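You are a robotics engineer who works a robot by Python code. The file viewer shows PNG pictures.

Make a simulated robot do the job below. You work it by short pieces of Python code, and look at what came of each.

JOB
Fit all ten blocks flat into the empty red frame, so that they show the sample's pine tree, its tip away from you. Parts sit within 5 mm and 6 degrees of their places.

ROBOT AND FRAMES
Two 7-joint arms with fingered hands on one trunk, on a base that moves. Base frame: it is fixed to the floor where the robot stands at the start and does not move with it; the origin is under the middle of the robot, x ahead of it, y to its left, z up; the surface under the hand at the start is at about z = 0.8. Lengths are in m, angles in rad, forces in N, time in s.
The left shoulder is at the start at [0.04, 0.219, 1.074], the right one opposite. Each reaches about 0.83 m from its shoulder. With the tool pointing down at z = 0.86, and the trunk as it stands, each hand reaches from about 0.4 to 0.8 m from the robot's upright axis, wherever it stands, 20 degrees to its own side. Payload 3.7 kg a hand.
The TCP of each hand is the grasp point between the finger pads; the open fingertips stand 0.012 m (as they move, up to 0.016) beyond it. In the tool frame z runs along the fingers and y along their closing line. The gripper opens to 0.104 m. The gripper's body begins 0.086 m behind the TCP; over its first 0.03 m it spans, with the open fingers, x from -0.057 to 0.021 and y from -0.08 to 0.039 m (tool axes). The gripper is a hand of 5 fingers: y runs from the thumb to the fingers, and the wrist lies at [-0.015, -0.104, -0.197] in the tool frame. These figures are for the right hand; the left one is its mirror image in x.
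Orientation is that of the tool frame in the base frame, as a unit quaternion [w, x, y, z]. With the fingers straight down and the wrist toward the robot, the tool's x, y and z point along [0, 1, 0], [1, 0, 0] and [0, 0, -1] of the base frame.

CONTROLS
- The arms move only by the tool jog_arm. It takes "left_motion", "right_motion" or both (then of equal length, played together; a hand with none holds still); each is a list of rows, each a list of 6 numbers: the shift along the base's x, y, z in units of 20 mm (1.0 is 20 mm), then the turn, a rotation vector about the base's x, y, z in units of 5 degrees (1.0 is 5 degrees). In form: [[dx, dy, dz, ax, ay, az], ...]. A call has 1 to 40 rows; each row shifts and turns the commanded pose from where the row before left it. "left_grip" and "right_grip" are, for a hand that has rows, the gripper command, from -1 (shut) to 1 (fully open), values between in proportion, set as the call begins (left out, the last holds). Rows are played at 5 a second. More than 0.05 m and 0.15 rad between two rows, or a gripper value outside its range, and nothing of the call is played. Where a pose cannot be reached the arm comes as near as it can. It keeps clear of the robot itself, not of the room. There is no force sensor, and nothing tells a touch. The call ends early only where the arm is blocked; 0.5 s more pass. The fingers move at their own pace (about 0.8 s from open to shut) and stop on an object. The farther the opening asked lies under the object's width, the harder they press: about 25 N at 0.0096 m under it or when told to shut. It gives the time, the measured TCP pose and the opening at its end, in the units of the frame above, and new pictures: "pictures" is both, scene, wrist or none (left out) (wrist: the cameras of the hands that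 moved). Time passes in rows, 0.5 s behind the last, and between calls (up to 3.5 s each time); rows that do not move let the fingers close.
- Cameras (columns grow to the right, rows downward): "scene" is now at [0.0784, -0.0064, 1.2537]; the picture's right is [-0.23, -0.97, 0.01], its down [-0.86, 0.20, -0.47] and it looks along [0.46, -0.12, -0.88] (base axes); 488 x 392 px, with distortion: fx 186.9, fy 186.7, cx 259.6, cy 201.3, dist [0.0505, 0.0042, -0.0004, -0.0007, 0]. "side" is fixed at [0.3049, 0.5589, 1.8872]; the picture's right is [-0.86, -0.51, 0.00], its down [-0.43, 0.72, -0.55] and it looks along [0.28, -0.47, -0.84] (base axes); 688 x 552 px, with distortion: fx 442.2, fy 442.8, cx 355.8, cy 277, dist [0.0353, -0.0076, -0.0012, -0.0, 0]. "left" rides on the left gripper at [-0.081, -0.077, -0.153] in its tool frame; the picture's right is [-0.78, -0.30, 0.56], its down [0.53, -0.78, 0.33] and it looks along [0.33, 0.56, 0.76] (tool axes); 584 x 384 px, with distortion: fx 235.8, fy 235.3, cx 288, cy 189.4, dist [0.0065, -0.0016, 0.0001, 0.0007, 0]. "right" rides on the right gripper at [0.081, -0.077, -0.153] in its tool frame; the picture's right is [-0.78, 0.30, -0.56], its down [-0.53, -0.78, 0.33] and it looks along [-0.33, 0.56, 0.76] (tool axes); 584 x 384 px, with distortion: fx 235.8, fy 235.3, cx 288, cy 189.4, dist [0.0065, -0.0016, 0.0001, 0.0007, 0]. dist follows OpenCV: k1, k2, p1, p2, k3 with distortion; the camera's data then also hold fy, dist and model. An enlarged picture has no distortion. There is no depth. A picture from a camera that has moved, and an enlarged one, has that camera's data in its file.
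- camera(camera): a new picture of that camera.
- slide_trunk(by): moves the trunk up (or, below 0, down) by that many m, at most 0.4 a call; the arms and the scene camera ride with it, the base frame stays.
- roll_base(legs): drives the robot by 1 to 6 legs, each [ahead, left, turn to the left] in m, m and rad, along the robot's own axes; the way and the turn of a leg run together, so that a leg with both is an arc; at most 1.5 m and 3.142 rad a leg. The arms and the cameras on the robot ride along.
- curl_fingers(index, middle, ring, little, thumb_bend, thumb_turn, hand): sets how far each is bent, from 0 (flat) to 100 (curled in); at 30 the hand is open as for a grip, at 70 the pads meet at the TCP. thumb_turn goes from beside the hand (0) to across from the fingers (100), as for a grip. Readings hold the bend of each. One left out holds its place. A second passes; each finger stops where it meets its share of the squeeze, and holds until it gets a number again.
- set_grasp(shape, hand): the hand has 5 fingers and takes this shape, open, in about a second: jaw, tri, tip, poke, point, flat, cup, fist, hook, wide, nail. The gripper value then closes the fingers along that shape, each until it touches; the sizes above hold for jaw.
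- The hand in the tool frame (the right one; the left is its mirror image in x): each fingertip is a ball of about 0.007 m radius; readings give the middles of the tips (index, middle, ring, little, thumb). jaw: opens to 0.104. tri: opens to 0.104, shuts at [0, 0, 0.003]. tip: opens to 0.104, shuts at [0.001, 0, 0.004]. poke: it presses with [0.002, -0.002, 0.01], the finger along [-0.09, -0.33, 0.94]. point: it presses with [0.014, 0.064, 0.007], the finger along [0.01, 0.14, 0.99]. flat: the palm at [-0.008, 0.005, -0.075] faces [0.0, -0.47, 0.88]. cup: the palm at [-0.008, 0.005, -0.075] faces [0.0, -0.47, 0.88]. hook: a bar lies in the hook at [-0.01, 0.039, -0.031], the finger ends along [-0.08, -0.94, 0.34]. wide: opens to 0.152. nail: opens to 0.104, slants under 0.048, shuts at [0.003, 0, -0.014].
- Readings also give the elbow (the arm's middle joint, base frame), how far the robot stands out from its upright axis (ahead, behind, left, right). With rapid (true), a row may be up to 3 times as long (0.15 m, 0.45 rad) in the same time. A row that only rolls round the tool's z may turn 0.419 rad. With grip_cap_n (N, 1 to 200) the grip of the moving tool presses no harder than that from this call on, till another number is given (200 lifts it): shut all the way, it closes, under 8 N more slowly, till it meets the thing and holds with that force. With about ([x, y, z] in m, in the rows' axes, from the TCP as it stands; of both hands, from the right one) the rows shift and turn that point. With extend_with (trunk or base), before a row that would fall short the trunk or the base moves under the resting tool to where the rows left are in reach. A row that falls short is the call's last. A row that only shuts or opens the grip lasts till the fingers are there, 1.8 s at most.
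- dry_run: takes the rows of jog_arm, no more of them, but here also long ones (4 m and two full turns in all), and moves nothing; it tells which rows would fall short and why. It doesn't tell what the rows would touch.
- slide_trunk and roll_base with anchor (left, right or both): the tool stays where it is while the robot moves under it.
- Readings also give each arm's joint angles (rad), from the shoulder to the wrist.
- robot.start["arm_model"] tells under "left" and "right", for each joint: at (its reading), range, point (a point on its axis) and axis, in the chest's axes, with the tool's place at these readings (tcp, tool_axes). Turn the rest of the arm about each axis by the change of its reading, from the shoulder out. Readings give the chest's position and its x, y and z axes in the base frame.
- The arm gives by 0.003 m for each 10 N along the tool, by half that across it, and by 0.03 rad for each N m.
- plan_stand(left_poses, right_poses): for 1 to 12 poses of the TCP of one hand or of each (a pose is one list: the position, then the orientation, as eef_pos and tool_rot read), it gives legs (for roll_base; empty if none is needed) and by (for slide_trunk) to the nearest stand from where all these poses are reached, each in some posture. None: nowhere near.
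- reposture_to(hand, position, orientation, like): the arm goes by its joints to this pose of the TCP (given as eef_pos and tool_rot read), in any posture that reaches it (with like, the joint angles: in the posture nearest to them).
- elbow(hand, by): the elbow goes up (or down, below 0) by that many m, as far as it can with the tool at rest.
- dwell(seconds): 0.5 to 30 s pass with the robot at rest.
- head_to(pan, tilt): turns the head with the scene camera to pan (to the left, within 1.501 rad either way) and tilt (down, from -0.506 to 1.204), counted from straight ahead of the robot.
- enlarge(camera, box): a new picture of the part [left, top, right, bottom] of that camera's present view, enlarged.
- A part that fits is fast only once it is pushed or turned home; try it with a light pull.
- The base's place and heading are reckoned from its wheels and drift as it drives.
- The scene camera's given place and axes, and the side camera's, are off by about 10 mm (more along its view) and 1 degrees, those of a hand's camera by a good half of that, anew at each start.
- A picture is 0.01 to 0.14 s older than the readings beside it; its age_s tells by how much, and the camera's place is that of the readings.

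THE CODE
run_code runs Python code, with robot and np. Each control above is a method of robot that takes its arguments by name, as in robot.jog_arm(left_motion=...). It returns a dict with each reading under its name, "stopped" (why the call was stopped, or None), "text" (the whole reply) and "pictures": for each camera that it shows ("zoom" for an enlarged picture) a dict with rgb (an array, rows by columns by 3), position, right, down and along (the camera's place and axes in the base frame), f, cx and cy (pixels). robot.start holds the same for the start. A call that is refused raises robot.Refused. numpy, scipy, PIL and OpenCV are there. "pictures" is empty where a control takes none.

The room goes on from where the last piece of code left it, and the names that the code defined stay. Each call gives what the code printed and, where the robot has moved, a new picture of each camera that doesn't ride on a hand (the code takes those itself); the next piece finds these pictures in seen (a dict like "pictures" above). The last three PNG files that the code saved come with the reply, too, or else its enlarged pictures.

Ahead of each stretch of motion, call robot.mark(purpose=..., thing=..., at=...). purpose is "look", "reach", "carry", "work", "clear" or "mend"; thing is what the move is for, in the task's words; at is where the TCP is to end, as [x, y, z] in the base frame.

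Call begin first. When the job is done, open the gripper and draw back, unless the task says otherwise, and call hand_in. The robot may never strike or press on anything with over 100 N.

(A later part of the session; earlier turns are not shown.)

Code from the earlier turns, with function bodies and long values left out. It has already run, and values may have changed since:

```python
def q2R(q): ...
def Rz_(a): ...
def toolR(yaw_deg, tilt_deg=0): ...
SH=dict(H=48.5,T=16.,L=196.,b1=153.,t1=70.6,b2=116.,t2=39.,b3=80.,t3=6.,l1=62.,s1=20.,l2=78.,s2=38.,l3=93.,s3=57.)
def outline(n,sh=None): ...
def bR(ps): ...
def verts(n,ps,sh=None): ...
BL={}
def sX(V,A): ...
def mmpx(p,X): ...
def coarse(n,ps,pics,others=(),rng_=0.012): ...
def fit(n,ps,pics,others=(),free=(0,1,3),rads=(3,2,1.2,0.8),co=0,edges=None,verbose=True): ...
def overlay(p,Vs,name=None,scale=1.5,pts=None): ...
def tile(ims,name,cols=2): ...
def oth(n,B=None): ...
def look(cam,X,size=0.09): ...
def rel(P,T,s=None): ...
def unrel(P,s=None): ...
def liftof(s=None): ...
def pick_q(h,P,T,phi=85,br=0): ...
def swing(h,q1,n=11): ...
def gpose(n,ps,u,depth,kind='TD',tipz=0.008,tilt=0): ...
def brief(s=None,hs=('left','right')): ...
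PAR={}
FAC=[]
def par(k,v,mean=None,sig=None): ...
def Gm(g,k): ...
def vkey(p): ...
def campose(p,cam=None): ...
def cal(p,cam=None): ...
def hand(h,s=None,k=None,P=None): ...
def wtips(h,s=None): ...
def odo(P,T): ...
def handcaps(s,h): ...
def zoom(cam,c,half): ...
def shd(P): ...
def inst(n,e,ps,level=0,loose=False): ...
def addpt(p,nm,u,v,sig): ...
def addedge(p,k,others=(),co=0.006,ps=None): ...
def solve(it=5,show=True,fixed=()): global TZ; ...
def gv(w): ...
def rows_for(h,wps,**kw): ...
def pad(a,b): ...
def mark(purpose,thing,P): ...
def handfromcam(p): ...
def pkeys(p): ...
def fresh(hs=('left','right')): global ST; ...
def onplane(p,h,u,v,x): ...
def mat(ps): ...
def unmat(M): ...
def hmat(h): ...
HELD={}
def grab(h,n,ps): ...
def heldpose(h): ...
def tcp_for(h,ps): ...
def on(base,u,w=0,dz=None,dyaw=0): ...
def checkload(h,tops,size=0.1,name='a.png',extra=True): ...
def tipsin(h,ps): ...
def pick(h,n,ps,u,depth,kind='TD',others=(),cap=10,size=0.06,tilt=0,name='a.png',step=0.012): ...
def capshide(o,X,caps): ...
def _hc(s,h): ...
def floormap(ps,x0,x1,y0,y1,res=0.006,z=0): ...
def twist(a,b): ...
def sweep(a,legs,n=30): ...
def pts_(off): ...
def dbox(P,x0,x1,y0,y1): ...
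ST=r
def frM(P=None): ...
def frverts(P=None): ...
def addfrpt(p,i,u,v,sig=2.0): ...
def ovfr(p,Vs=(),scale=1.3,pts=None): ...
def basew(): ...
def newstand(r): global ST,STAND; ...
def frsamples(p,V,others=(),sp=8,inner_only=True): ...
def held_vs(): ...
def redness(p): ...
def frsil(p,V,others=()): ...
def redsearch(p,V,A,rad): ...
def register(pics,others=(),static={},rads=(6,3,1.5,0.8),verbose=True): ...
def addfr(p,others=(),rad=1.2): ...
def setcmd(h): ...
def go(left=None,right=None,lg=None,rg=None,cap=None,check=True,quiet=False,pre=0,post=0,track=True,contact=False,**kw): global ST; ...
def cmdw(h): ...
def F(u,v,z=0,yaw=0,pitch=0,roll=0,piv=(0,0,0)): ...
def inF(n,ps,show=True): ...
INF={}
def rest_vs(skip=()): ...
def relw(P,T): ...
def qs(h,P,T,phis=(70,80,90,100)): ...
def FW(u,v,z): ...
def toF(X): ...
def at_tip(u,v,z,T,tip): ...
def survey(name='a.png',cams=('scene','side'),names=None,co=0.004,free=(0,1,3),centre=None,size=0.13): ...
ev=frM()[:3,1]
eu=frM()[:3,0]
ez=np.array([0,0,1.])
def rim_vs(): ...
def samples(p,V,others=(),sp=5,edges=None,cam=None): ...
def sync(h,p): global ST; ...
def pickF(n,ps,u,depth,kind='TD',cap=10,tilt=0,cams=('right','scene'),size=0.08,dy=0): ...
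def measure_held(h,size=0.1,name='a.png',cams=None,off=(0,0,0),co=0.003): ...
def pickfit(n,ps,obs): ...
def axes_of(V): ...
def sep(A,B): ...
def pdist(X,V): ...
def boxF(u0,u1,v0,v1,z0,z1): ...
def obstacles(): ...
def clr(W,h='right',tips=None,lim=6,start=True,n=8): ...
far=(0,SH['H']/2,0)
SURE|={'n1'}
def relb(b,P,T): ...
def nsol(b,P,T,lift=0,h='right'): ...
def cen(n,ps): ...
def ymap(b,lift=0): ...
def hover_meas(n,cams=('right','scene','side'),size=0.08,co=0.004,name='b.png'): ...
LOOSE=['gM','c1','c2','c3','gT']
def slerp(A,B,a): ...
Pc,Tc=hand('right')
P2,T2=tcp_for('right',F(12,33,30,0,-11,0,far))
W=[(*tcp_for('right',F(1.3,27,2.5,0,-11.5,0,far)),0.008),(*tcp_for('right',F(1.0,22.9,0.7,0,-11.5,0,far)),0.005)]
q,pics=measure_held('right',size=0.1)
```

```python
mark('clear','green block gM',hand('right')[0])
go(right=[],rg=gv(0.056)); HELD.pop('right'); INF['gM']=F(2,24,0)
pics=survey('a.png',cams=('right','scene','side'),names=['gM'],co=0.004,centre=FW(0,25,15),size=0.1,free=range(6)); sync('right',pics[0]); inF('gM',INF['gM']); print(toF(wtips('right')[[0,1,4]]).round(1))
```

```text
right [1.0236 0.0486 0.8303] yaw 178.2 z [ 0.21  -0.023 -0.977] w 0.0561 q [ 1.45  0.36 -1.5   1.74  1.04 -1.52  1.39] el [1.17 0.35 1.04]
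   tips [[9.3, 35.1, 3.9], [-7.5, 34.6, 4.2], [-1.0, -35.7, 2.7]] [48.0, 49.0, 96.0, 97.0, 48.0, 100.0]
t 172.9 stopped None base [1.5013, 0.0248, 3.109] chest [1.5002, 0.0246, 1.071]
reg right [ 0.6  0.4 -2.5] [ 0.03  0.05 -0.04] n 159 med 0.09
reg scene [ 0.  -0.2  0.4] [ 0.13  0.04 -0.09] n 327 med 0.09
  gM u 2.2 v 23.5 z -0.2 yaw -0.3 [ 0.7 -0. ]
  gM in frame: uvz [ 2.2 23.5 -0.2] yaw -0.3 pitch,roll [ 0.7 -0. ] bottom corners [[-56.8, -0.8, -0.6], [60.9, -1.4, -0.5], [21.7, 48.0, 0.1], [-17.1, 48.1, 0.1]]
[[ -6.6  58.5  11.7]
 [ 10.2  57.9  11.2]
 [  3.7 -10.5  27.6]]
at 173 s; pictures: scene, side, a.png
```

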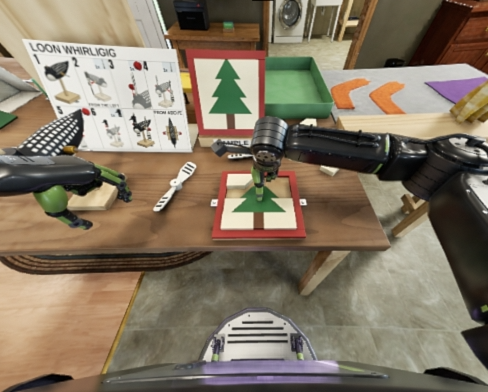

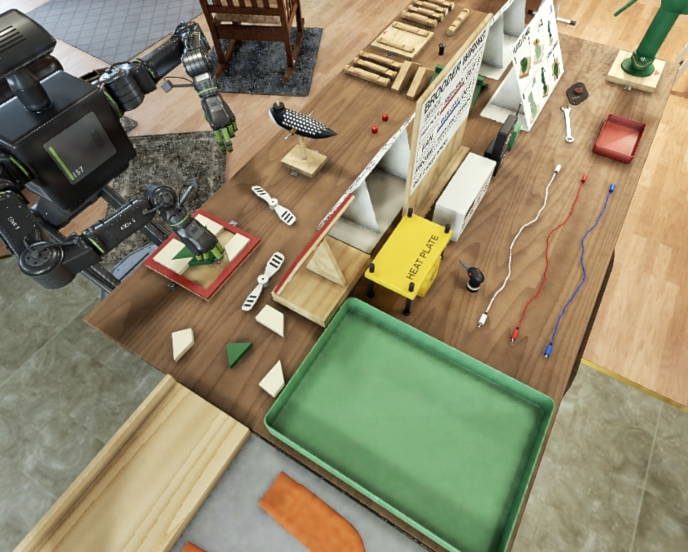

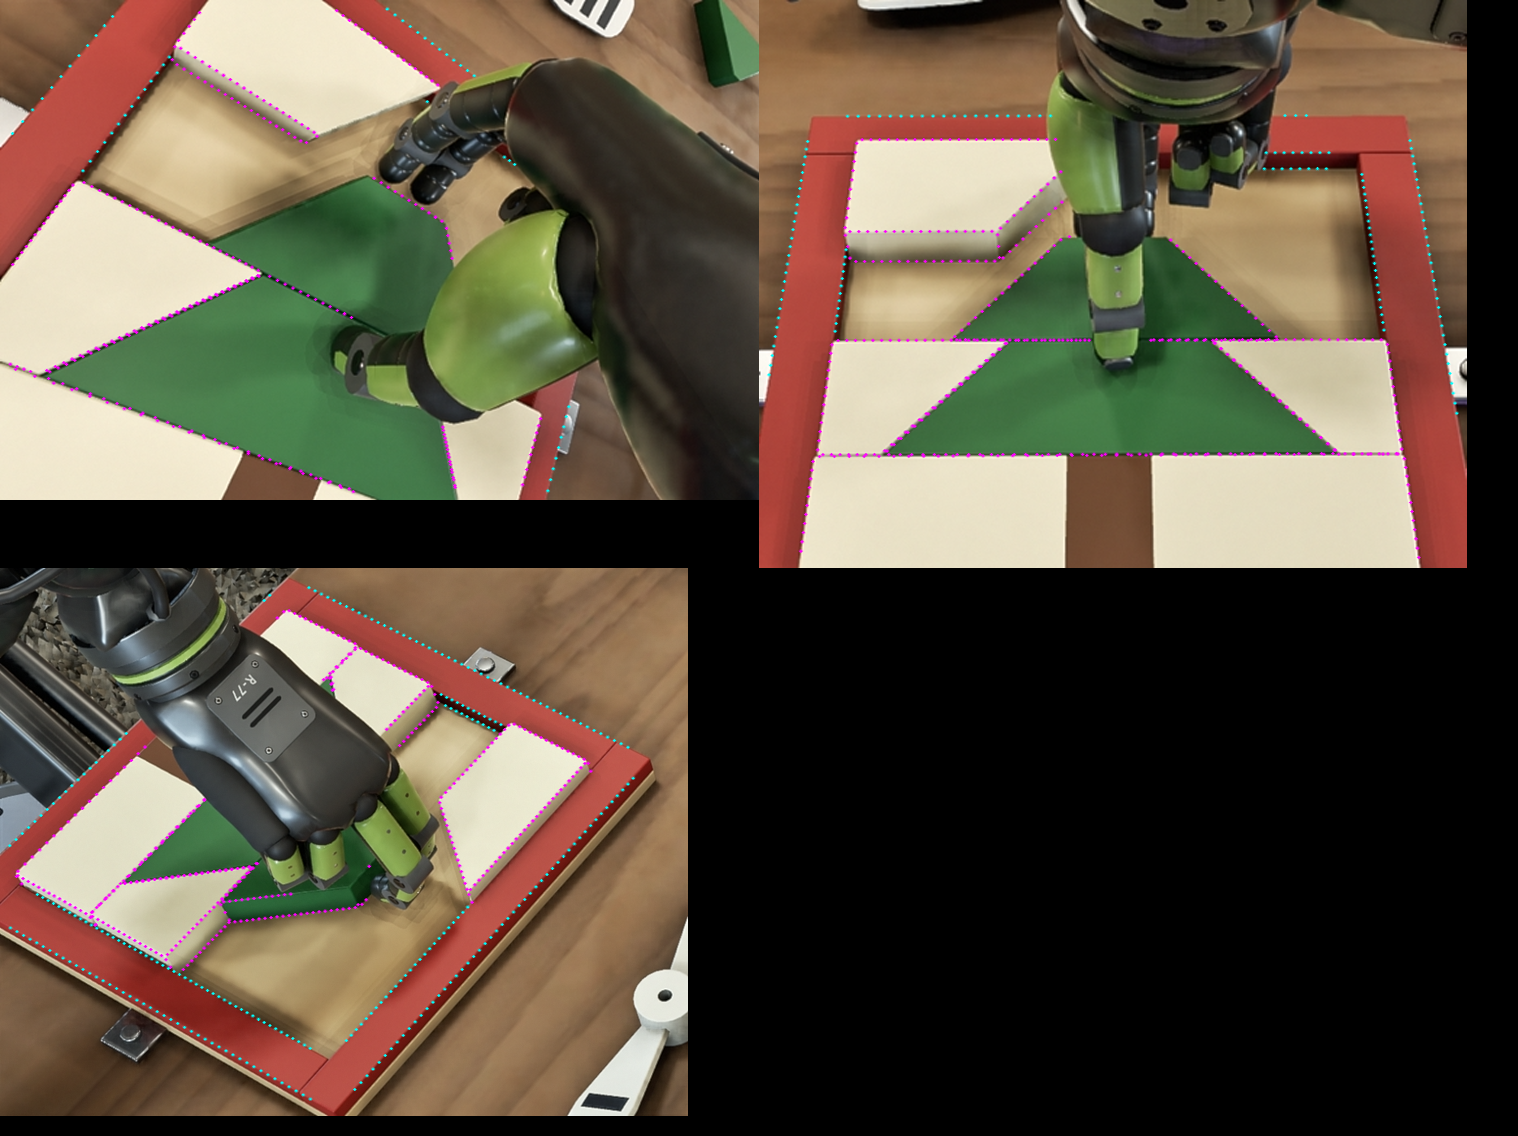

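```python
INF['gM']=fit('gM',F(2.2,23.5,0,-0.3),pics,rest_vs(['gM']),rads=(1,0.7)); SURE|={'gM'}
Pc,Tc=hand('right'); Pg,Tg=gpose('c1',BL['c1'],-0.023,0.0045,'TU',tipz=0.0037)
Wr=[(Pc+0.003*ev+0.010*ez,Tc,0.012),(Pc+0.004*ev+0.034*ez+0.015*eu,slerp(Tc,Tg,0.08),0.025),(Pg+[0.012,-0.03,0.05],slerp(Tc,Tg,0.95),0.04),(Pg+[0,0,0.024],Tg,0.018)]
clr(Wr)
def virt(Pg,Tg,ps):
    M=np.eye(4); M[:3,:3]=Tg; M[:3,3]=Pg; G_=np.linalg.inv(M)@mat(ps)
    def f(q): N=mat(q)@np.linalg.inv(G_); return N[:3,3],N[:3,:3]
    return f
f=virt(Pg,Tg,BL['c1'])
for ps in (F(97,33,28,0,-12,0,far),F(99,23,0.5,0,-13,0,far)):
    P,T=f(ps); s=nsol(basew(),P,T); print(len(s),P.round(3)); qs('right',P,T)
def yawpath(A,B,dyaw,a):
    # turn about z by dyaw (deg) the named way round, the rest blended
    A2=Rz_(np.radians(dyaw))@A; return Rz_(np.radians(dyaw*(a-1)))@slerp(A2,B,a)
P2,T2=f(F(97,35,30,0,-11,0,far)); P3,T3=f(F(99,23,0.5,0,-13,0,far))
Wc=[(Pg,Tg),(Pg+[0,0,0.04],Tg),((Pg+P2)/2+[0,0,0.03],yawpath(Tg,T2,132.6,0.5),0.04),(P2,T2,0.04),(P3,T3)]
rows=rows_for('right',Wr+Wc,P0=np.array(ST['right_eef_pos']),R0=q2R(ST['right_tool_rot'])); print(len(rows))
print(robot.dry_run(right_motion=rows[:40])['text'])
```

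```text
gM [1.0818 0.1079 0.8095] [180.   0.   0.]  right n20/20 med0.09 scene n76/76 med0.15 side n58/58 med0.32
 leg 1 mid/gM 3.5 idx/gM 4.0 th/gB 4.8 mid/floor 5.5 idx/floor 5.9
 leg 2 
 leg 3 
 leg 4 
0 [1.068 0.18  0.859]
0 [1.078 0.182 0.831]
35
right hand would fall short: row 31, 32, 33 (row 31: joint 5, 6 at its end (1 is at the shoulder); short by 0.01 m and 0.105 rad; no clear posture reaches the last pose from here; it does with the base 0.1 m ahead and 0.0 to the left; it does with the tool turned by [0.0, 0.262, 0.0] rad about the base axes; with extend_with the robot looks for a place from which the rows are in reach)
right fingertips at the last pose, as now bent (base frame): [[1.057, 0.13, 0.833], [1.057, 0.113, 0.833], [1.001, 0.098, 0.883], [0.999, 0.087, 0.889], [0.988, 0.124, 0.818]]
at 173 s; pictures: scene, side
```

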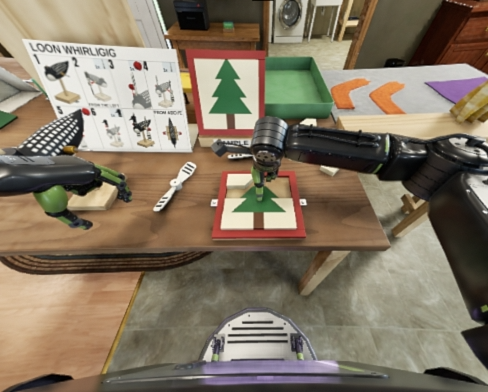

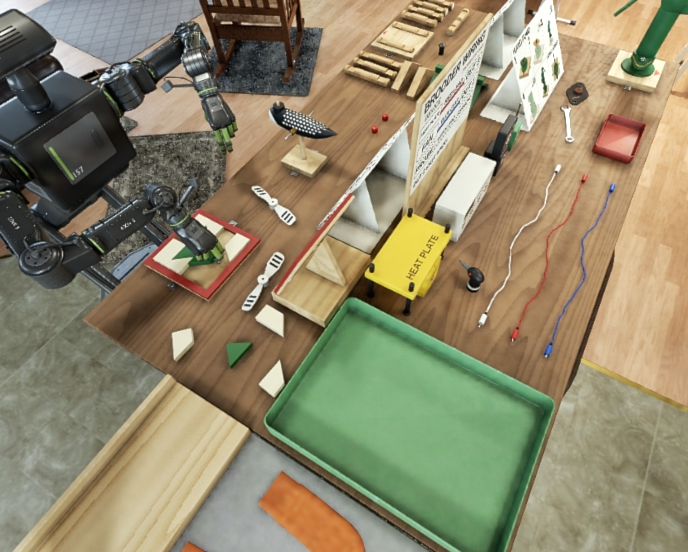

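```python
def lpose(n,ps,y0,ang,depth,tipz=0.0037):
    """lengthwise grip of a right-hand cream: thumb on the straight side at y0 (mm), fingers on the slant"""
    o=outline(n)*1000; a,b=o[0],o[3]; d=np.array([-np.cos(np.radians(ang)),-np.sin(np.radians(ang))]); t0=np.array([6.0,y0])
    e=(b-a)/np.linalg.norm(b-a); nn=np.array([-e[1],e[0]]); s=(6.0-(t0-a)@nn)/(d@nn); c=t0+d*s/2
    T=toolR(np.degrees(ps[3])-90+180+ang); return ps[:3]+bR(ps)@[c[0]/1000,c[1]/1000,SH['T']/1000-depth]-T@[0,0,tipz],T,s
G1=gpose('c1',BL['c1'],-0.023,0.0045,'TU',tipz=0.0037); G3=gpose('c3',BL['c3'],0.022,0.003,'TU',tipz=0.0037); GT=gpose('gT',BL['gT'],0,0.004,'TU',tipz=0.0037); G2=lpose('c2',BL['c2'],16,18.5,0.004); print(G2[0],G2[2]); G2=G2[:2]
cases={'c1 pick':G1,'c1 home':virt(*G1,BL['c1'])(F(99.5,23,0.5,0,-13,0,far)),'c1 hov':virt(*G1,BL['c1'])(F(97,35,30,0,-13,0,far)),'c3 pick':(G3[0]+[0.02,0,0],G3[1]),'c3 hov':(G3[0]+[0.02,0,0.04],G3[1]),'c3 home':virt(*G3,BL['c3'])(F(-99,24,10)),'c2 pick':G2,'c2 home':virt(*G2,BL['c2'])(F(99,75,5)),'gT pick':GT,'gT home':virt(*GT,BL['gT'])(F(0,75,4,0,-8,0,far)),'gT hov':virt(*GT,BL['gT'])(F(0,75,35,0,-8,0,far))}
for b in ((1.42,0.10),(1.40,0.10),(1.385,0.10),(1.37,0.10)):
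    b=np.r_[b,np.pi]; print(b)
    for k,(P,T) in cases.items():
        s=nsol(b,P,T)
        if len(s): i=np.argmin(np.abs(np.degrees(s[:,7])-85)); print('   %8s %2d phi %4.0f..%4.0f'%(k,len(s),*np.degrees([s[:,7].min(),s[:,7].max()])),s[i,:7].round(2),s[i,9:12].round(2))
        else: print('   %8s none'%k)
```

```text
[0.79554992 0.18640348 0.81834947] 85.63553482869192
[1.42       0.1        3.14159265]
    c1 pick 15 phi -145.. 115 [ 1.09  1.19 -1.19  1.86  1.54 -0.92 -0.24] [ 0.15 -0.5   1.02]
    c1 home 12 phi   80.. 135 [ 1.37  0.39 -1.53  1.44  2.19 -1.92 -1.97] [ 0.33 -0.31  1.02]
     c1 hov 11 phi   85.. 135 [ 1.43  0.36 -1.51  1.39  2.24 -1.97 -1.96] [ 0.33 -0.3   1.04]
    c3 pick 57 phi -140.. 140 [ 1.43  0.39 -1.47  0.72  1.15 -0.93  0.54] [ 0.33 -0.31  1.04]
     c3 hov 57 phi -140.. 140 [ 1.49  0.4  -1.47  0.75  1.18 -0.99  0.53] [ 0.33 -0.32  1.06]
    c3 home 16 phi   60.. 135 [ 1.45  0.   -1.55  1.3   2.09 -1.72 -1.8 ] [ 0.35 -0.19  1.04]
    c2 pick 19 phi   50.. 140 [ 1.4   0.47 -1.5   1.31  1.05 -0.99  0.68] [ 0.32 -0.34  1.03]
    c2 home 15 phi   60.. 130 [ 1.37  0.73 -1.47  1.78  1.95 -1.16 -0.96] [ 0.28 -0.41  1.03]
    gT pick 17 phi   55.. 135 [ 1.35  0.74 -1.45  1.54  0.89 -1.14  1.  ] [ 0.27 -0.41  1.03]
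    gT home 12 phi   80.. 135 [ 1.42  0.1  -1.54  1.08  2.12 -1.93 -2.05] [ 0.35 -0.22  1.03]
     gT hov 11 phi   85.. 135 [ 1.47  0.11 -1.52  1.1   2.17 -1.96 -2.01] [ 0.35 -0.23  1.05]
[1.4        0.1        3.14159265]
    c1 pick 15 phi -145.. 115 [ 1.01  1.24 -1.12  1.94  1.51 -0.92 -0.2 ] [ 0.14 -0.51  1.02]
    c1 home 13 phi   75.. 135 [ 1.37  0.42 -1.54  1.53  2.2  -1.87 -1.92] [ 0.32 -0.32  1.02]
     c1 hov 12 phi   80.. 135 [ 1.42  0.4  -1.52  1.49  2.26 -1.92 -1.9 ] [ 0.33 -0.32  1.04]
    c3 pick 48 phi -140.. 140 [ 1.41  0.48 -1.47  0.91  1.08 -0.97  0.65] [ 0.32 -0.34  1.04]
     c3 hov 48 phi -140.. 140 [ 1.48  0.5  -1.47  0.94  1.12 -1.03  0.63] [ 0.32 -0.34  1.06]
    c3 home 16 phi   60.. 135 [ 1.45  0.02 -1.55  1.39  2.09 -1.68 -1.74] [ 0.35 -0.2   1.04]
    c2 pick 18 phi   55.. 140 [ 1.39  0.51 -1.5   1.42  1.01 -1.02  0.75] [ 0.31 -0.35  1.03]
    c2 home 15 phi   60.. 130 [ 1.36  0.77 -1.47  1.87  1.92 -1.13 -0.91] [ 0.27 -0.42  1.03]
    gT pick 16 phi   60.. 135 [ 1.34  0.79 -1.44  1.63  0.87 -1.17  1.04] [ 0.26 -0.42  1.03]
    gT home 13 phi   75.. 135 [ 1.42  0.15 -1.54  1.21  2.15 -1.88 -1.98] [ 0.34 -0.24  1.03]
     gT hov 12 phi   80.. 135 [ 1.47  0.15 -1.52  1.22  2.19 -1.92 -1.94] [ 0.35 -0.24  1.05]
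[1.385      0.1        3.14159265]
    c1 pick 14 phi -145.. 110 [ 0.93  1.27 -1.05  2.    1.49 -0.92 -0.18] [ 0.13 -0.51  1.02]
    c1 home 13 phi   75.. 135 [ 1.36  0.44 -1.54  1.6   2.21 -1.84 -1.88] [ 0.32 -0.33  1.02]
     c1 hov 12 phi   80.. 135 [ 1.42  0.42 -1.52  1.56  2.27 -1.89 -1.87] [ 0.33 -0.32  1.04]
    c3 pick 33 phi -140.. 140 [ 1.4   0.54 -1.46  1.03  1.04 -1.    0.71] [ 0.31 -0.36  1.03]
     c3 hov 44 phi -140.. 140 [ 1.47  0.55 -1.47  1.05  1.09 -1.06  0.69] [ 0.31 -0.36  1.06]
    c3 home 16 phi   60.. 135 [ 1.45  0.03 -1.56  1.46  2.1  -1.65 -1.69] [ 0.35 -0.2   1.04]
    c2 pick 18 phi   55.. 140 [ 1.38  0.54 -1.5   1.5   0.98 -1.05  0.8 ] [ 0.31 -0.36  1.03]
    c2 home 15 phi   60.. 130 [ 1.36  0.79 -1.47  1.93  1.9  -1.12 -0.87] [ 0.26 -0.42  1.03]
    gT pick 15 phi   60.. 130 [ 1.33  0.82 -1.44  1.7   0.85 -1.2   1.08] [ 0.26 -0.43  1.03]
    gT home 13 phi   75.. 135 [ 1.41  0.17 -1.55  1.29  2.16 -1.85 -1.93] [ 0.34 -0.25  1.03]
     gT hov 12 phi   75.. 130 [ 1.46  0.18 -1.52  1.31  2.21 -1.88 -1.89] [ 0.35 -0.25  1.05]
[1.37       0.1        3.14159265]
    c1 pick 14 phi -145.. 110 [ 0.84  1.3  -0.96  2.05  1.47 -0.92 -0.16] [ 0.11 -0.51  1.02]
    c1 home 14 phi   70.. 135 [ 1.36  0.46 -1.55  1.67  2.22 -1.81 -1.85] [ 0.32 -0.33  1.02]
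     c1 hov 13 phi   75.. 135 [ 1.42  0.44 -1.52  1.63  2.27 -1.85 -1.83] [ 0.32 -0.33  1.04]
    c3 pick 26 phi -140.. 135 [ 1.39  0.59 -1.46  1.14  1.01 -1.02  0.77] [ 0.3  -0.37  1.03]
     c3 hov 31 phi -140.. 135 [ 1.47  0.6  -1.46  1.16  1.06 -1.08  0.75] [ 0.3  -0.37  1.05]
    c3 home 17 phi   55.. 135 [ 1.44  0.04 -1.56  1.52  2.1  -1.62 -1.65] [ 0.35 -0.2   1.04]
    c2 pick 18 phi   55.. 140 [ 1.38  0.57 -1.5   1.58  0.95 -1.07  0.84] [ 0.3  -0.37  1.03]
    c2 home 15 phi   60.. 130 [ 1.35  0.81 -1.47  1.99  1.88 -1.1  -0.83] [ 0.26 -0.43  1.03]
    gT pick 15 phi   60.. 130 [ 1.31  0.85 -1.44  1.77  0.84 -1.22  1.11] [ 0.25 -0.44  1.03]
    gT home 14 phi   70.. 135 [ 1.41  0.2  -1.55  1.37  2.17 -1.82 -1.89] [ 0.34 -0.25  1.03]
     gT hov 12 phi   75.. 130 [ 1.46  0.2  -1.52  1.38  2.22 -1.85 -1.85] [ 0.34 -0.25  1.05]
at 173 s; pictures: none, as the robot has not moved
```

```python
b0=basew(); tgt=np.array([1.385,0.10,np.pi]); leg=twist(b0,tgt); print(b0,leg)
Pc,Tc=hand('right'); Pg,Tg=G1; sh=np.r_[b0[:2]-tgt[:2],0]
Wr=[(Pc+0.003*ev+0.010*ez,Tc,0.012),(Pc+0.002*ev+0.034*ez+0.015*eu,slerp(Tc,Tg,0.08),0.025),(Pg+sh+[0,0,0.055],Tg,0.04)]
clr(Wr); mark('reach','cream block c1',Pg)
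go(right=Wr,rg=gv(0.059),track=False)
pics=survey('b.png',cams=('scene','side'))
r=robot.roll_base(legs=[leg]); newstand(r); setcmd('right'); setcmd('left'); brief(); print(basew())
```

```text
[1.55770591 0.1004868  3.14135841] [0.17270584951865628, 0.0005070297520180848, 0.0002342387610743124]
 leg 1 mid/gM 3.5 idx/gM 4.0 th/gB 4.8 mid/floor 5.5 idx/floor 5.9
 leg 2 
 leg 3 
right [1.0825 0.2907 0.8708] yaw -134.5 z [ 0.003 -0.002 -1.   ] w 0.0585 q [ 1.37  1.32 -1.35  2.06  1.61 -0.98 -0.1 ] el [1.38 0.56 1.06]
   tips [[8.7, 37.9, 3.5], [-7.9, 36.7, 4.0], [-0.4, -36.9, 2.9]] [47.0, 47.0, 95.0, 96.0, 48.0, 100.0]
t 175.9 stopped None base [1.5013, 0.0248, 3.109] chest [1.5014, 0.0261, 1.0691]
   right off its command [-0.5 -0.1 -0.3] [-0.08 -0.16  0.14]
reg scene [-0.1 -0.1  0.4] [ 0.14  0.06 -0.07] n 247 med 0.06
  bar u -0.3 v -75.8 z 0.0 yaw -0.1 
  gB u -0.0 v -25.9 z 0.0 yaw -0.0 
  n3 u -100.0 v 75.3 z 0.0 yaw 0.0 
  n2 u 98.9 v -26.1 z 0.0 yaw -0.0 
  n1 u -98.9 v -26.1 z 0.0 yaw -0.0 
  gM u 2.2 v 23.5 z 0.0 yaw 0.2 
left [ 0.9884 -0.2503  0.9501] yaw 148.4 z [ 0.     0.002 -1.   ] w 0.0579 q [ 1.86  1.67 -1.49  2.41  1.67 -1.2   0.26] el [ 1.28 -0.51  1.07]
   tips [[-8.4, 35.9, 3.2], [9.4, 35.3, 3.6], [0.5, -37.2, 2.8]] [48.0, 48.0, 95.0, 96.0, 47.0, 100.0]
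right [0.9047 0.2941 0.8706] yaw -134.3 z [ 0.003 -0.003 -1.   ] w 0.0585 q [ 1.37  1.32 -1.35  2.06  1.61 -0.98 -0.1 ] el [1.2  0.55 1.06]
   tips [[8.7, 37.9, 3.5], [-7.9, 36.7, 4.0], [-0.4, -36.9, 2.9]] [47.0, 47.0, 95.0, 96.0, 48.0, 100.0]
t 177.9 stopped None base [1.3284, 0.03, 3.112] chest [1.324, 0.0296, 1.0708]
[1.38472819 0.1000903  3.14435841]
at 178 s; pictures: scene, side, b.png
```

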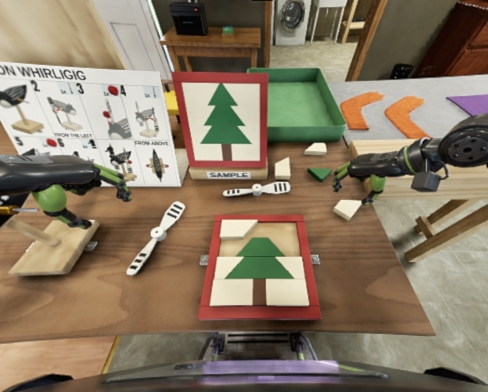

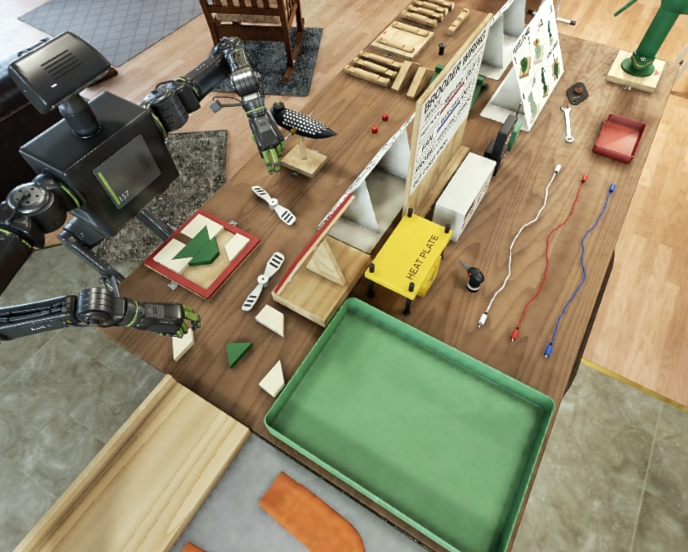

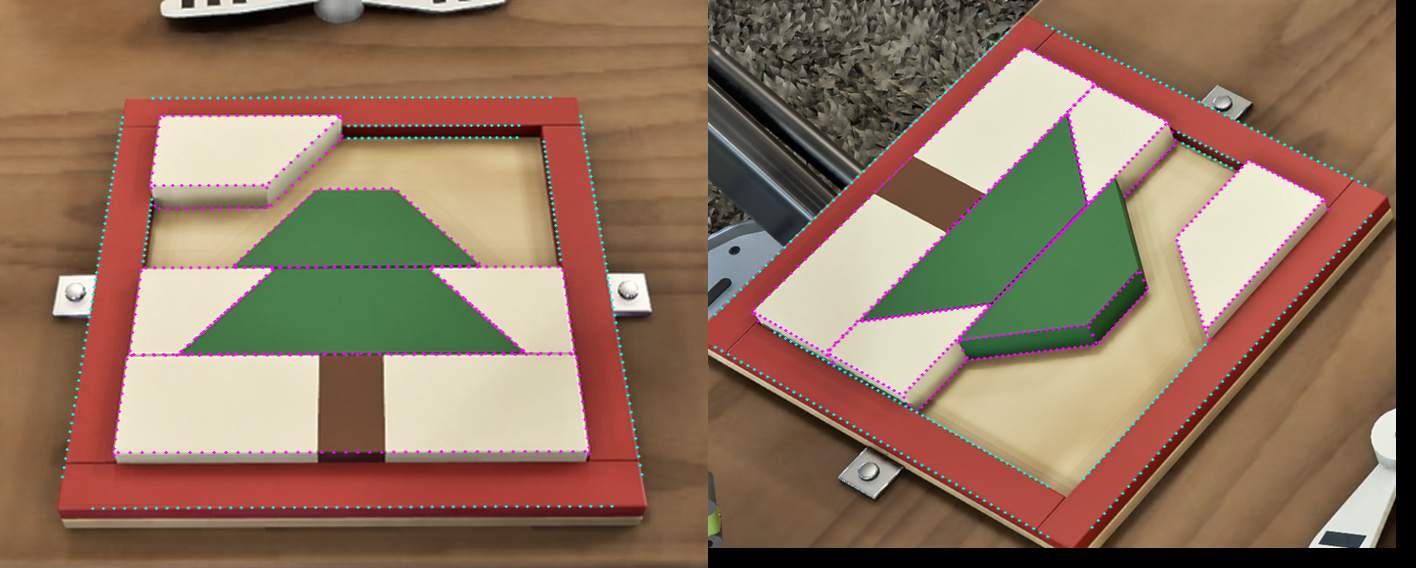

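```python
print([k for k in PAR if k[0]!='pic'][:40], len(PAR), len(FAC))
ph=look('scene',frM()[:3,3],0.14); pw=look('right',frM()[:3,3],0.14); ph2=look('scene',[0.82,0.28,0.81],0.16); pw2=look('right',verts('c1',BL['c1']).mean(0),0.09)
LV=[verts(k,BL[k]) for k in LOOSE]
tile([ovfr(p,rest_vs()+LV,scale=1.3) for p in (ph,pw,ph2,pw2)],'a.png')
```

```text
[('cam', 'side'), ('cam', 'scene'), ('cam', 'left'), ('cam', 'right'), 'sh', 'tz', ('G', 0), ('G', 1), ('b', 'gM', 0), ('b', 'c1', 0), ('b', 'gT', 0), ('b', 'c2', 0), ('b', 'c3', 0), ('b', 'n1', 0), ('b', 'n2', 0), ('b', 'n3', 0), ('b', 'bar', 0), ('b', 'gB', 0), ('p', 'txtH'), ('p', '@p2'), ('p', 'brace1'), ('p', 'postNR'), ('p', '@ax'), ('p', '@p4'), ('p', 'postNL'), ('p', '@s1'), ('p', 'postFL'), ('p', 'sensor'), ('p', 'power'), ('p', '@p3'), ('p', 'postFR'), ('p', '@p1'), ('p', 'txtT'), ('p', 'eye'), ('p', '@s2'), ('p', 'beak'), ('p', 'txtE'), ('p', 'brace2'), ('v', 'right', (np.float64(0.3251), np.float64(-0.2963), np.float64(1.2113)), (np.float64(0.5567), np.float64(-0.3384), np.float64(-0.7586))), ('v', 'scene', (np.float64(0.0905), np.float64(0.0023), np.float64(1.2643)), (np.float64(0.5868), np.float64(-0.0637), np.float64(-0.8072)))] 138 158
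at 178 s; pictures: a.png
```

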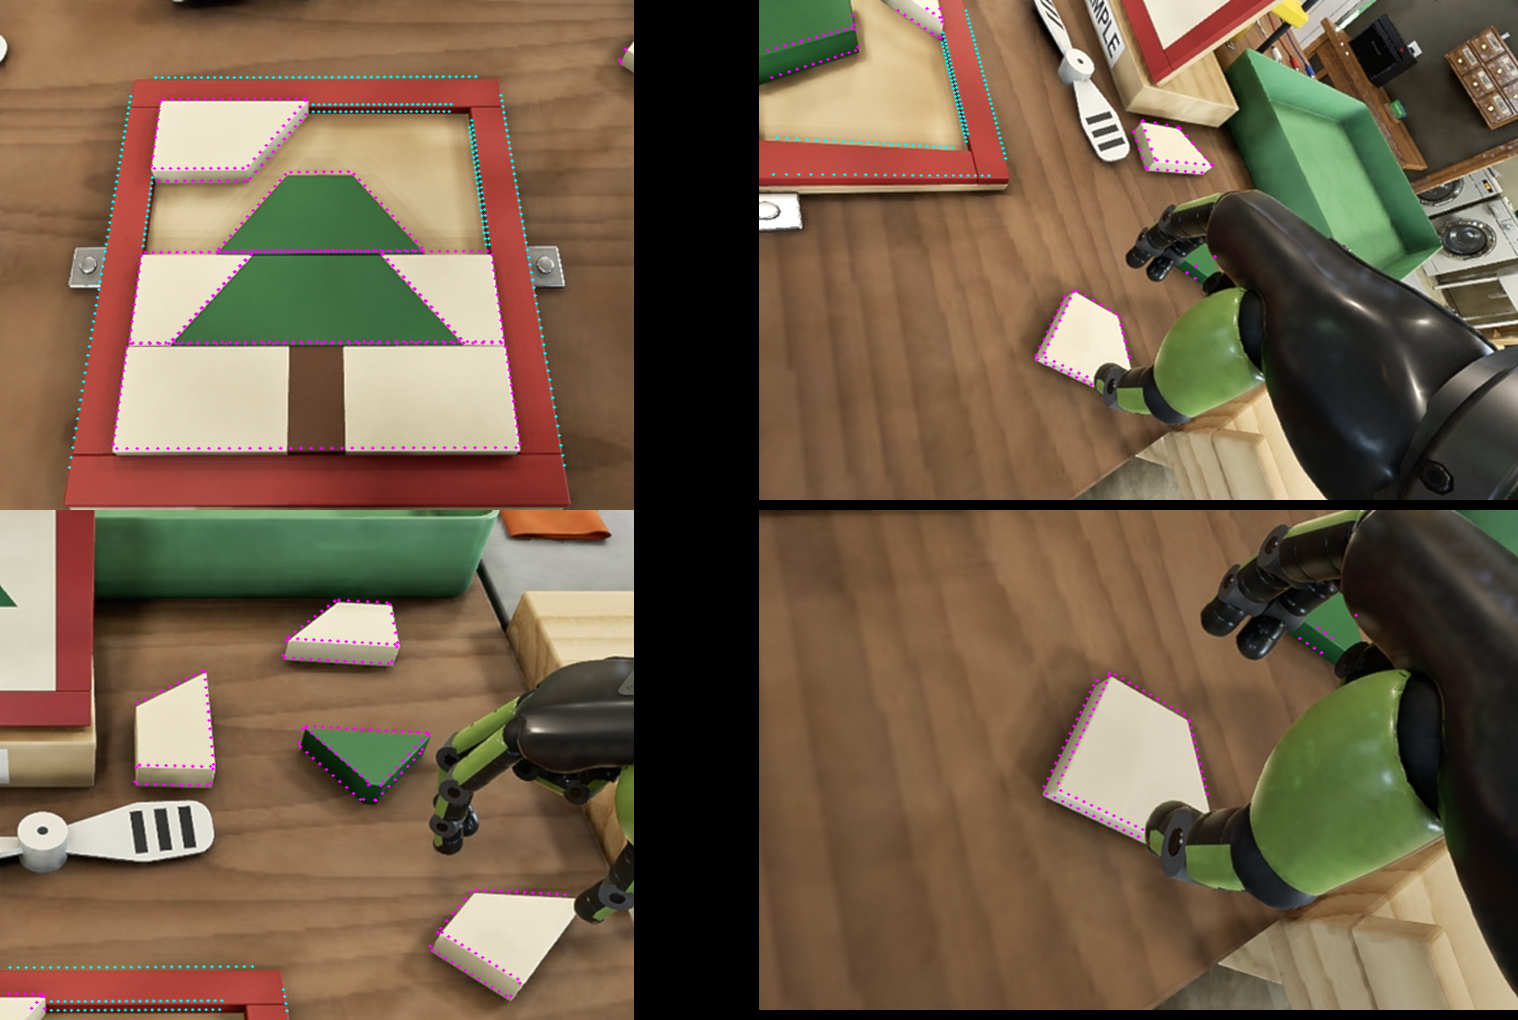

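```python
stat={k:INF[k] for k in SURE}; stat.update({k:BL[k] for k in LOOSE})
pl=look('left',frM()[:3,3],0.16)
register([ph,ph2],[],static=stat); register([pw,pw2],[],static=stat)
addfr(ph,rest_vs()); addfr(pw,rest_vs())
for k in LOOSE:
    oth=[verts(m,BL[m]) for m in LOOSE if m!=k]
    p=look('scene',verts(k,BL[k]).mean(0),0.06); addedge(p,('b',k,0),oth,co=0.002)
addedge(pw2,('b','c1',0),[],co=0.002); addedge(look('right',verts('c2',BL['c2']).mean(0),0.06),('b','c2',0),[],co=0.003)
fr0=PAR['fr'].copy(); solve(fixed=('sh','fr','tz',('cam','side')))
for k in LOOSE: print(k,((PAR[('b',k,0)]-BL[k])[:3]*1000).round(1)); BL[k]=PAR[('b',k,0)].copy()
print('views',(PAR[pkeys(ph)[-1]]*1000).round(1),(PAR[pkeys(pw)[-1]]*1000).round(1),basew())
pt=look('side',[0.66,0.32,0.83],0.09); pt2=look('scene',[0.66,0.32,0.83],0.1)
wall=np.array([[0.628,y,z] for y in np.arange(0.2,0.42,0.02) for z in (TZ,0.872)])
tile([overlay(p,[verts('c3',BL['c3'])],scale=s,pts=wall) for p,s in ((pt,1.2),(pt2,1.7))],'a.png')
```

```text
reg scene [-0.1 -1.1  0.8] [ 0.04 -0.05 -0.11] n 1031 med 0.12
reg right [ 0.3 -1.8 -0.8] [ 0.01 -0.01 -0.08] n 352 med 0.13
mean cost 0.32 worst [(np.float64(2.3), ('left', ('b', 'n1', 0))), (np.float64(2.0), ('left', '@L.index')), (np.float64(1.8), ('right', ('b', 'n2', 0))), (np.float64(1.4), ('left', '@L.middle')), (np.float64(1.3), ('side', ('b', 'gB', 0)))]
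TZ 0.8016 +-  {'H': 49.2, 'T': 17.1, 'L': 199.3, 'b1': 154.0, 't1': 71.8, 'b2': 117.7, 't2': 38.9, 'b3': 81.8, 't3': 7.4, 'l1': 63.0, 's1': 21.4, 'l2': 78.5, 's2': 39.3, 'l3': 94.7, 's3': 57.6}
('cam', 'scene') [5.9 1.  6.7] [-1.02  0.27  0.29] +- [0.6 0.5 0.4]
('cam', 'left') [-5.1  3.5 -7.7] [ 0.48 -0.39 -0.13] +- [0.6 0.6 0.5]
('cam', 'right') [ 2.5 -3.4  6. ] [ 0.43 -0.5   0.5 ] +- [0.6 0.6 0.5]
('G', 1) [ 1.3 -1.1  0.3] [ 0.   -0.01  0.09] +- [0.7 1.  0.4]
('G', 2) [52.4 78.5 -0.1] [-0.    0.02  1.83] +- [2.3 2.4 0.7]
('G', 3) [56.4 75.6 -0.4] [ 0.02 -0.02  1.85] +- [1.5 1.7 0.6]
('G', 4) [55.6 70.1 -0.2] [0.03 0.   1.95] +- [1.7 1.8 0.6]
c1 [-0. -0. -0.]
c2 [-0.1  0.   0. ]
c3 [-0.  0.  0.]
gT [-0.  0.  0.]
views [ 0.2 -0.1  0.7  1.1 -0.1 -0.5] [-0.1 -0.3 -0.8  1.4 -0.8  0.2] [1.38400288 0.10005493 3.14594832]
at 178 s; pictures: a.png
```

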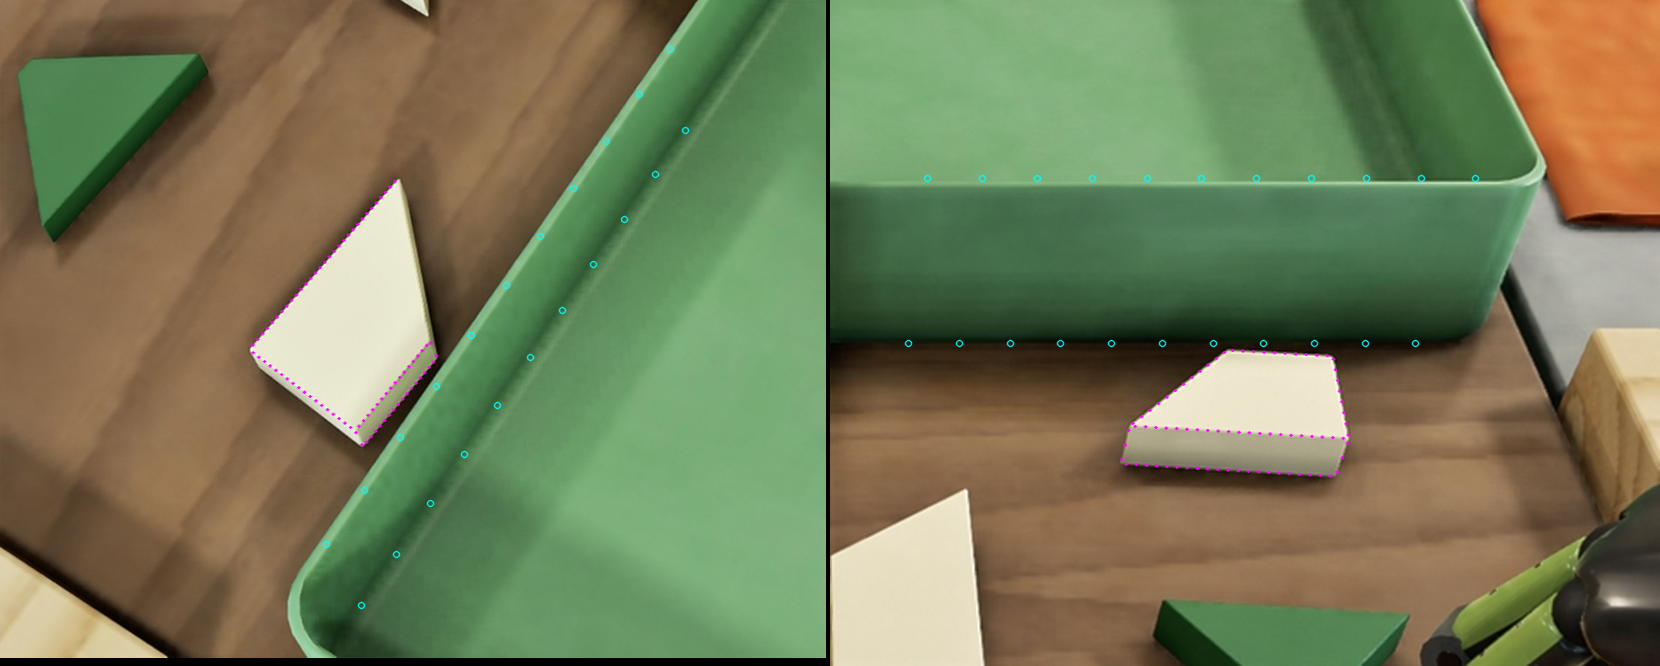

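```python
fresh(); setcmd('right')
q,pics=hover_meas('c1')
def pickG(n,ps,P,T,cap=10,cams=('right','scene'),size=0.08,W0=None,chk=None):
    h='right'; oth=lambda:[verts(k,BL[k]) for k in LOOSE if k!=n]+rest_vs()
    go(right=(W0 or [])+[(P+[0,0,0.007],T,0.016),(P,T,0.007)],track=False)
    def meas(ps,co):
        pics=[]
        for cam in cams:
            p=look(cam,verts(n,ps).mean(0),size)
            if cam!='side':
                stat={k:INF[k] for k in SURE}; stat.update({k:BL[k] for k in LOOSE if k!=n})
                try: register([p,look(cam,frM()[:3,3],0.14)],[verts(n,ps)],static=stat,verbose=False)
                except Exception as e: print('no reg',cam)
            if cam==h: sync(h,p)
            pics.append(p)
        q=fit(n,ps,pics,oth(),co=co,rads=(2,1.2,0.8)); print('  moved',((q-ps)[:2]*1000).round(1),'tips',(tipsin(h,q)*1000).round(1).tolist())
        tile([ovfr(p,[verts(n,q)]+oth(),scale=1.2,pts=wtips(h)) for p in pics],'a.png'); return q,pics
    q,pics=meas(ps,0.003); tb=tipsin(h,q)
    assert np.linalg.norm((q-ps)[:2])<0.004, 'block not where expected'
    assert tb[:,2].max()<SH['T']/1000-0.0015 and np.linalg.norm((hand(h)[0]-P-(q-ps)[:3])[:2])<0.0035, 'hand off'
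    go(right=[],rg=-1,cap=cap)
    q,pics=meas(q,0.004); grab(h,n,q); return q
P,T=gpose('c1',q,-0.023,0.0043,'TU',tipz=0.0037)
q=pickG('c1',q,P,T)
```

```text
reg right [ 0.3 -0.6 -0.4] [ 0.01 -0.09 -0.03] n 152 med 0.08
reg scene [ 0.4 -1.   1. ] [-0.04 -0.02 -0.03] n 740 med 0.16
   right [-0.4 -0. ] -0.0
   scene [ 0.1 -0.2] -0.0
   side [0.  0.1] 0.0
c1 [0.9758 0.3376 0.8017] [47.3 -0.   0. ]  right n112/112 med0.07
  tips [[-16.2, -45.9, 65.9], [-32.8, -44.8, 65.4], [-25.8, 28.8, 66.6]]
right [0.9141 0.2986 0.8175] yaw -134.7 z [-0.002 -0.002 -1.   ] w 0.0585 q [ 1.25  1.34 -1.4   2.07  1.51 -0.83 -0.12] el [1.21 0.56 1.04]
   tips [[8.7, 37.9, 3.5], [-7.9, 36.7, 4.0], [-0.4, -36.9, 2.9]] [47.0, 47.0, 95.0, 96.0, 48.0, 100.0]
t 179.0 stopped None base [1.3284, 0.03, 3.112] chest [1.3257, 0.0313, 1.0696]
   right off its command [2.  1.1 0.5] [-0.08  0.04  0.03]
c1 [0.9762 0.3377 0.8017] [47.2 -0.   0. ]  right n92/93 med0.18 scene n88/88 med0.13
  moved [0.4 0.1] tips [[-13.4, -35.7, 14.1], [-30.0, -34.5, 13.6], [-22.5, 39.1, 14.6]]
right [0.9141 0.2985 0.8178] yaw -134.7 z [-0.002 -0.002 -1.   ] w 0.0432 q [ 1.25  1.34 -1.4   2.07  1.51 -0.83 -0.12] el [1.21 0.56 1.04]
   tips [[8.0, 27.8, 3.2], [-8.6, 28.0, 4.2], [-0.7, -31.2, 2.8]] [53.0, 54.0, 99.0, 100.0, 54.0, 100.0]
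t 180.5 stopped None base [1.3284, 0.03, 3.112] chest [1.3257, 0.0313, 1.0696]
c1 [0.9776 0.3401 0.8017] [46.8 -0.   0. ]  right n79/81 med0.17 scene n85/85 med0.14
  moved [1.4 2.4] tips [[-13.3, -28.6, 14.6], [-29.9, -29.0, 13.6], [-22.5, 30.3, 14.9]]
at 180 s; pictures: scene, side, b.png, a.png
```

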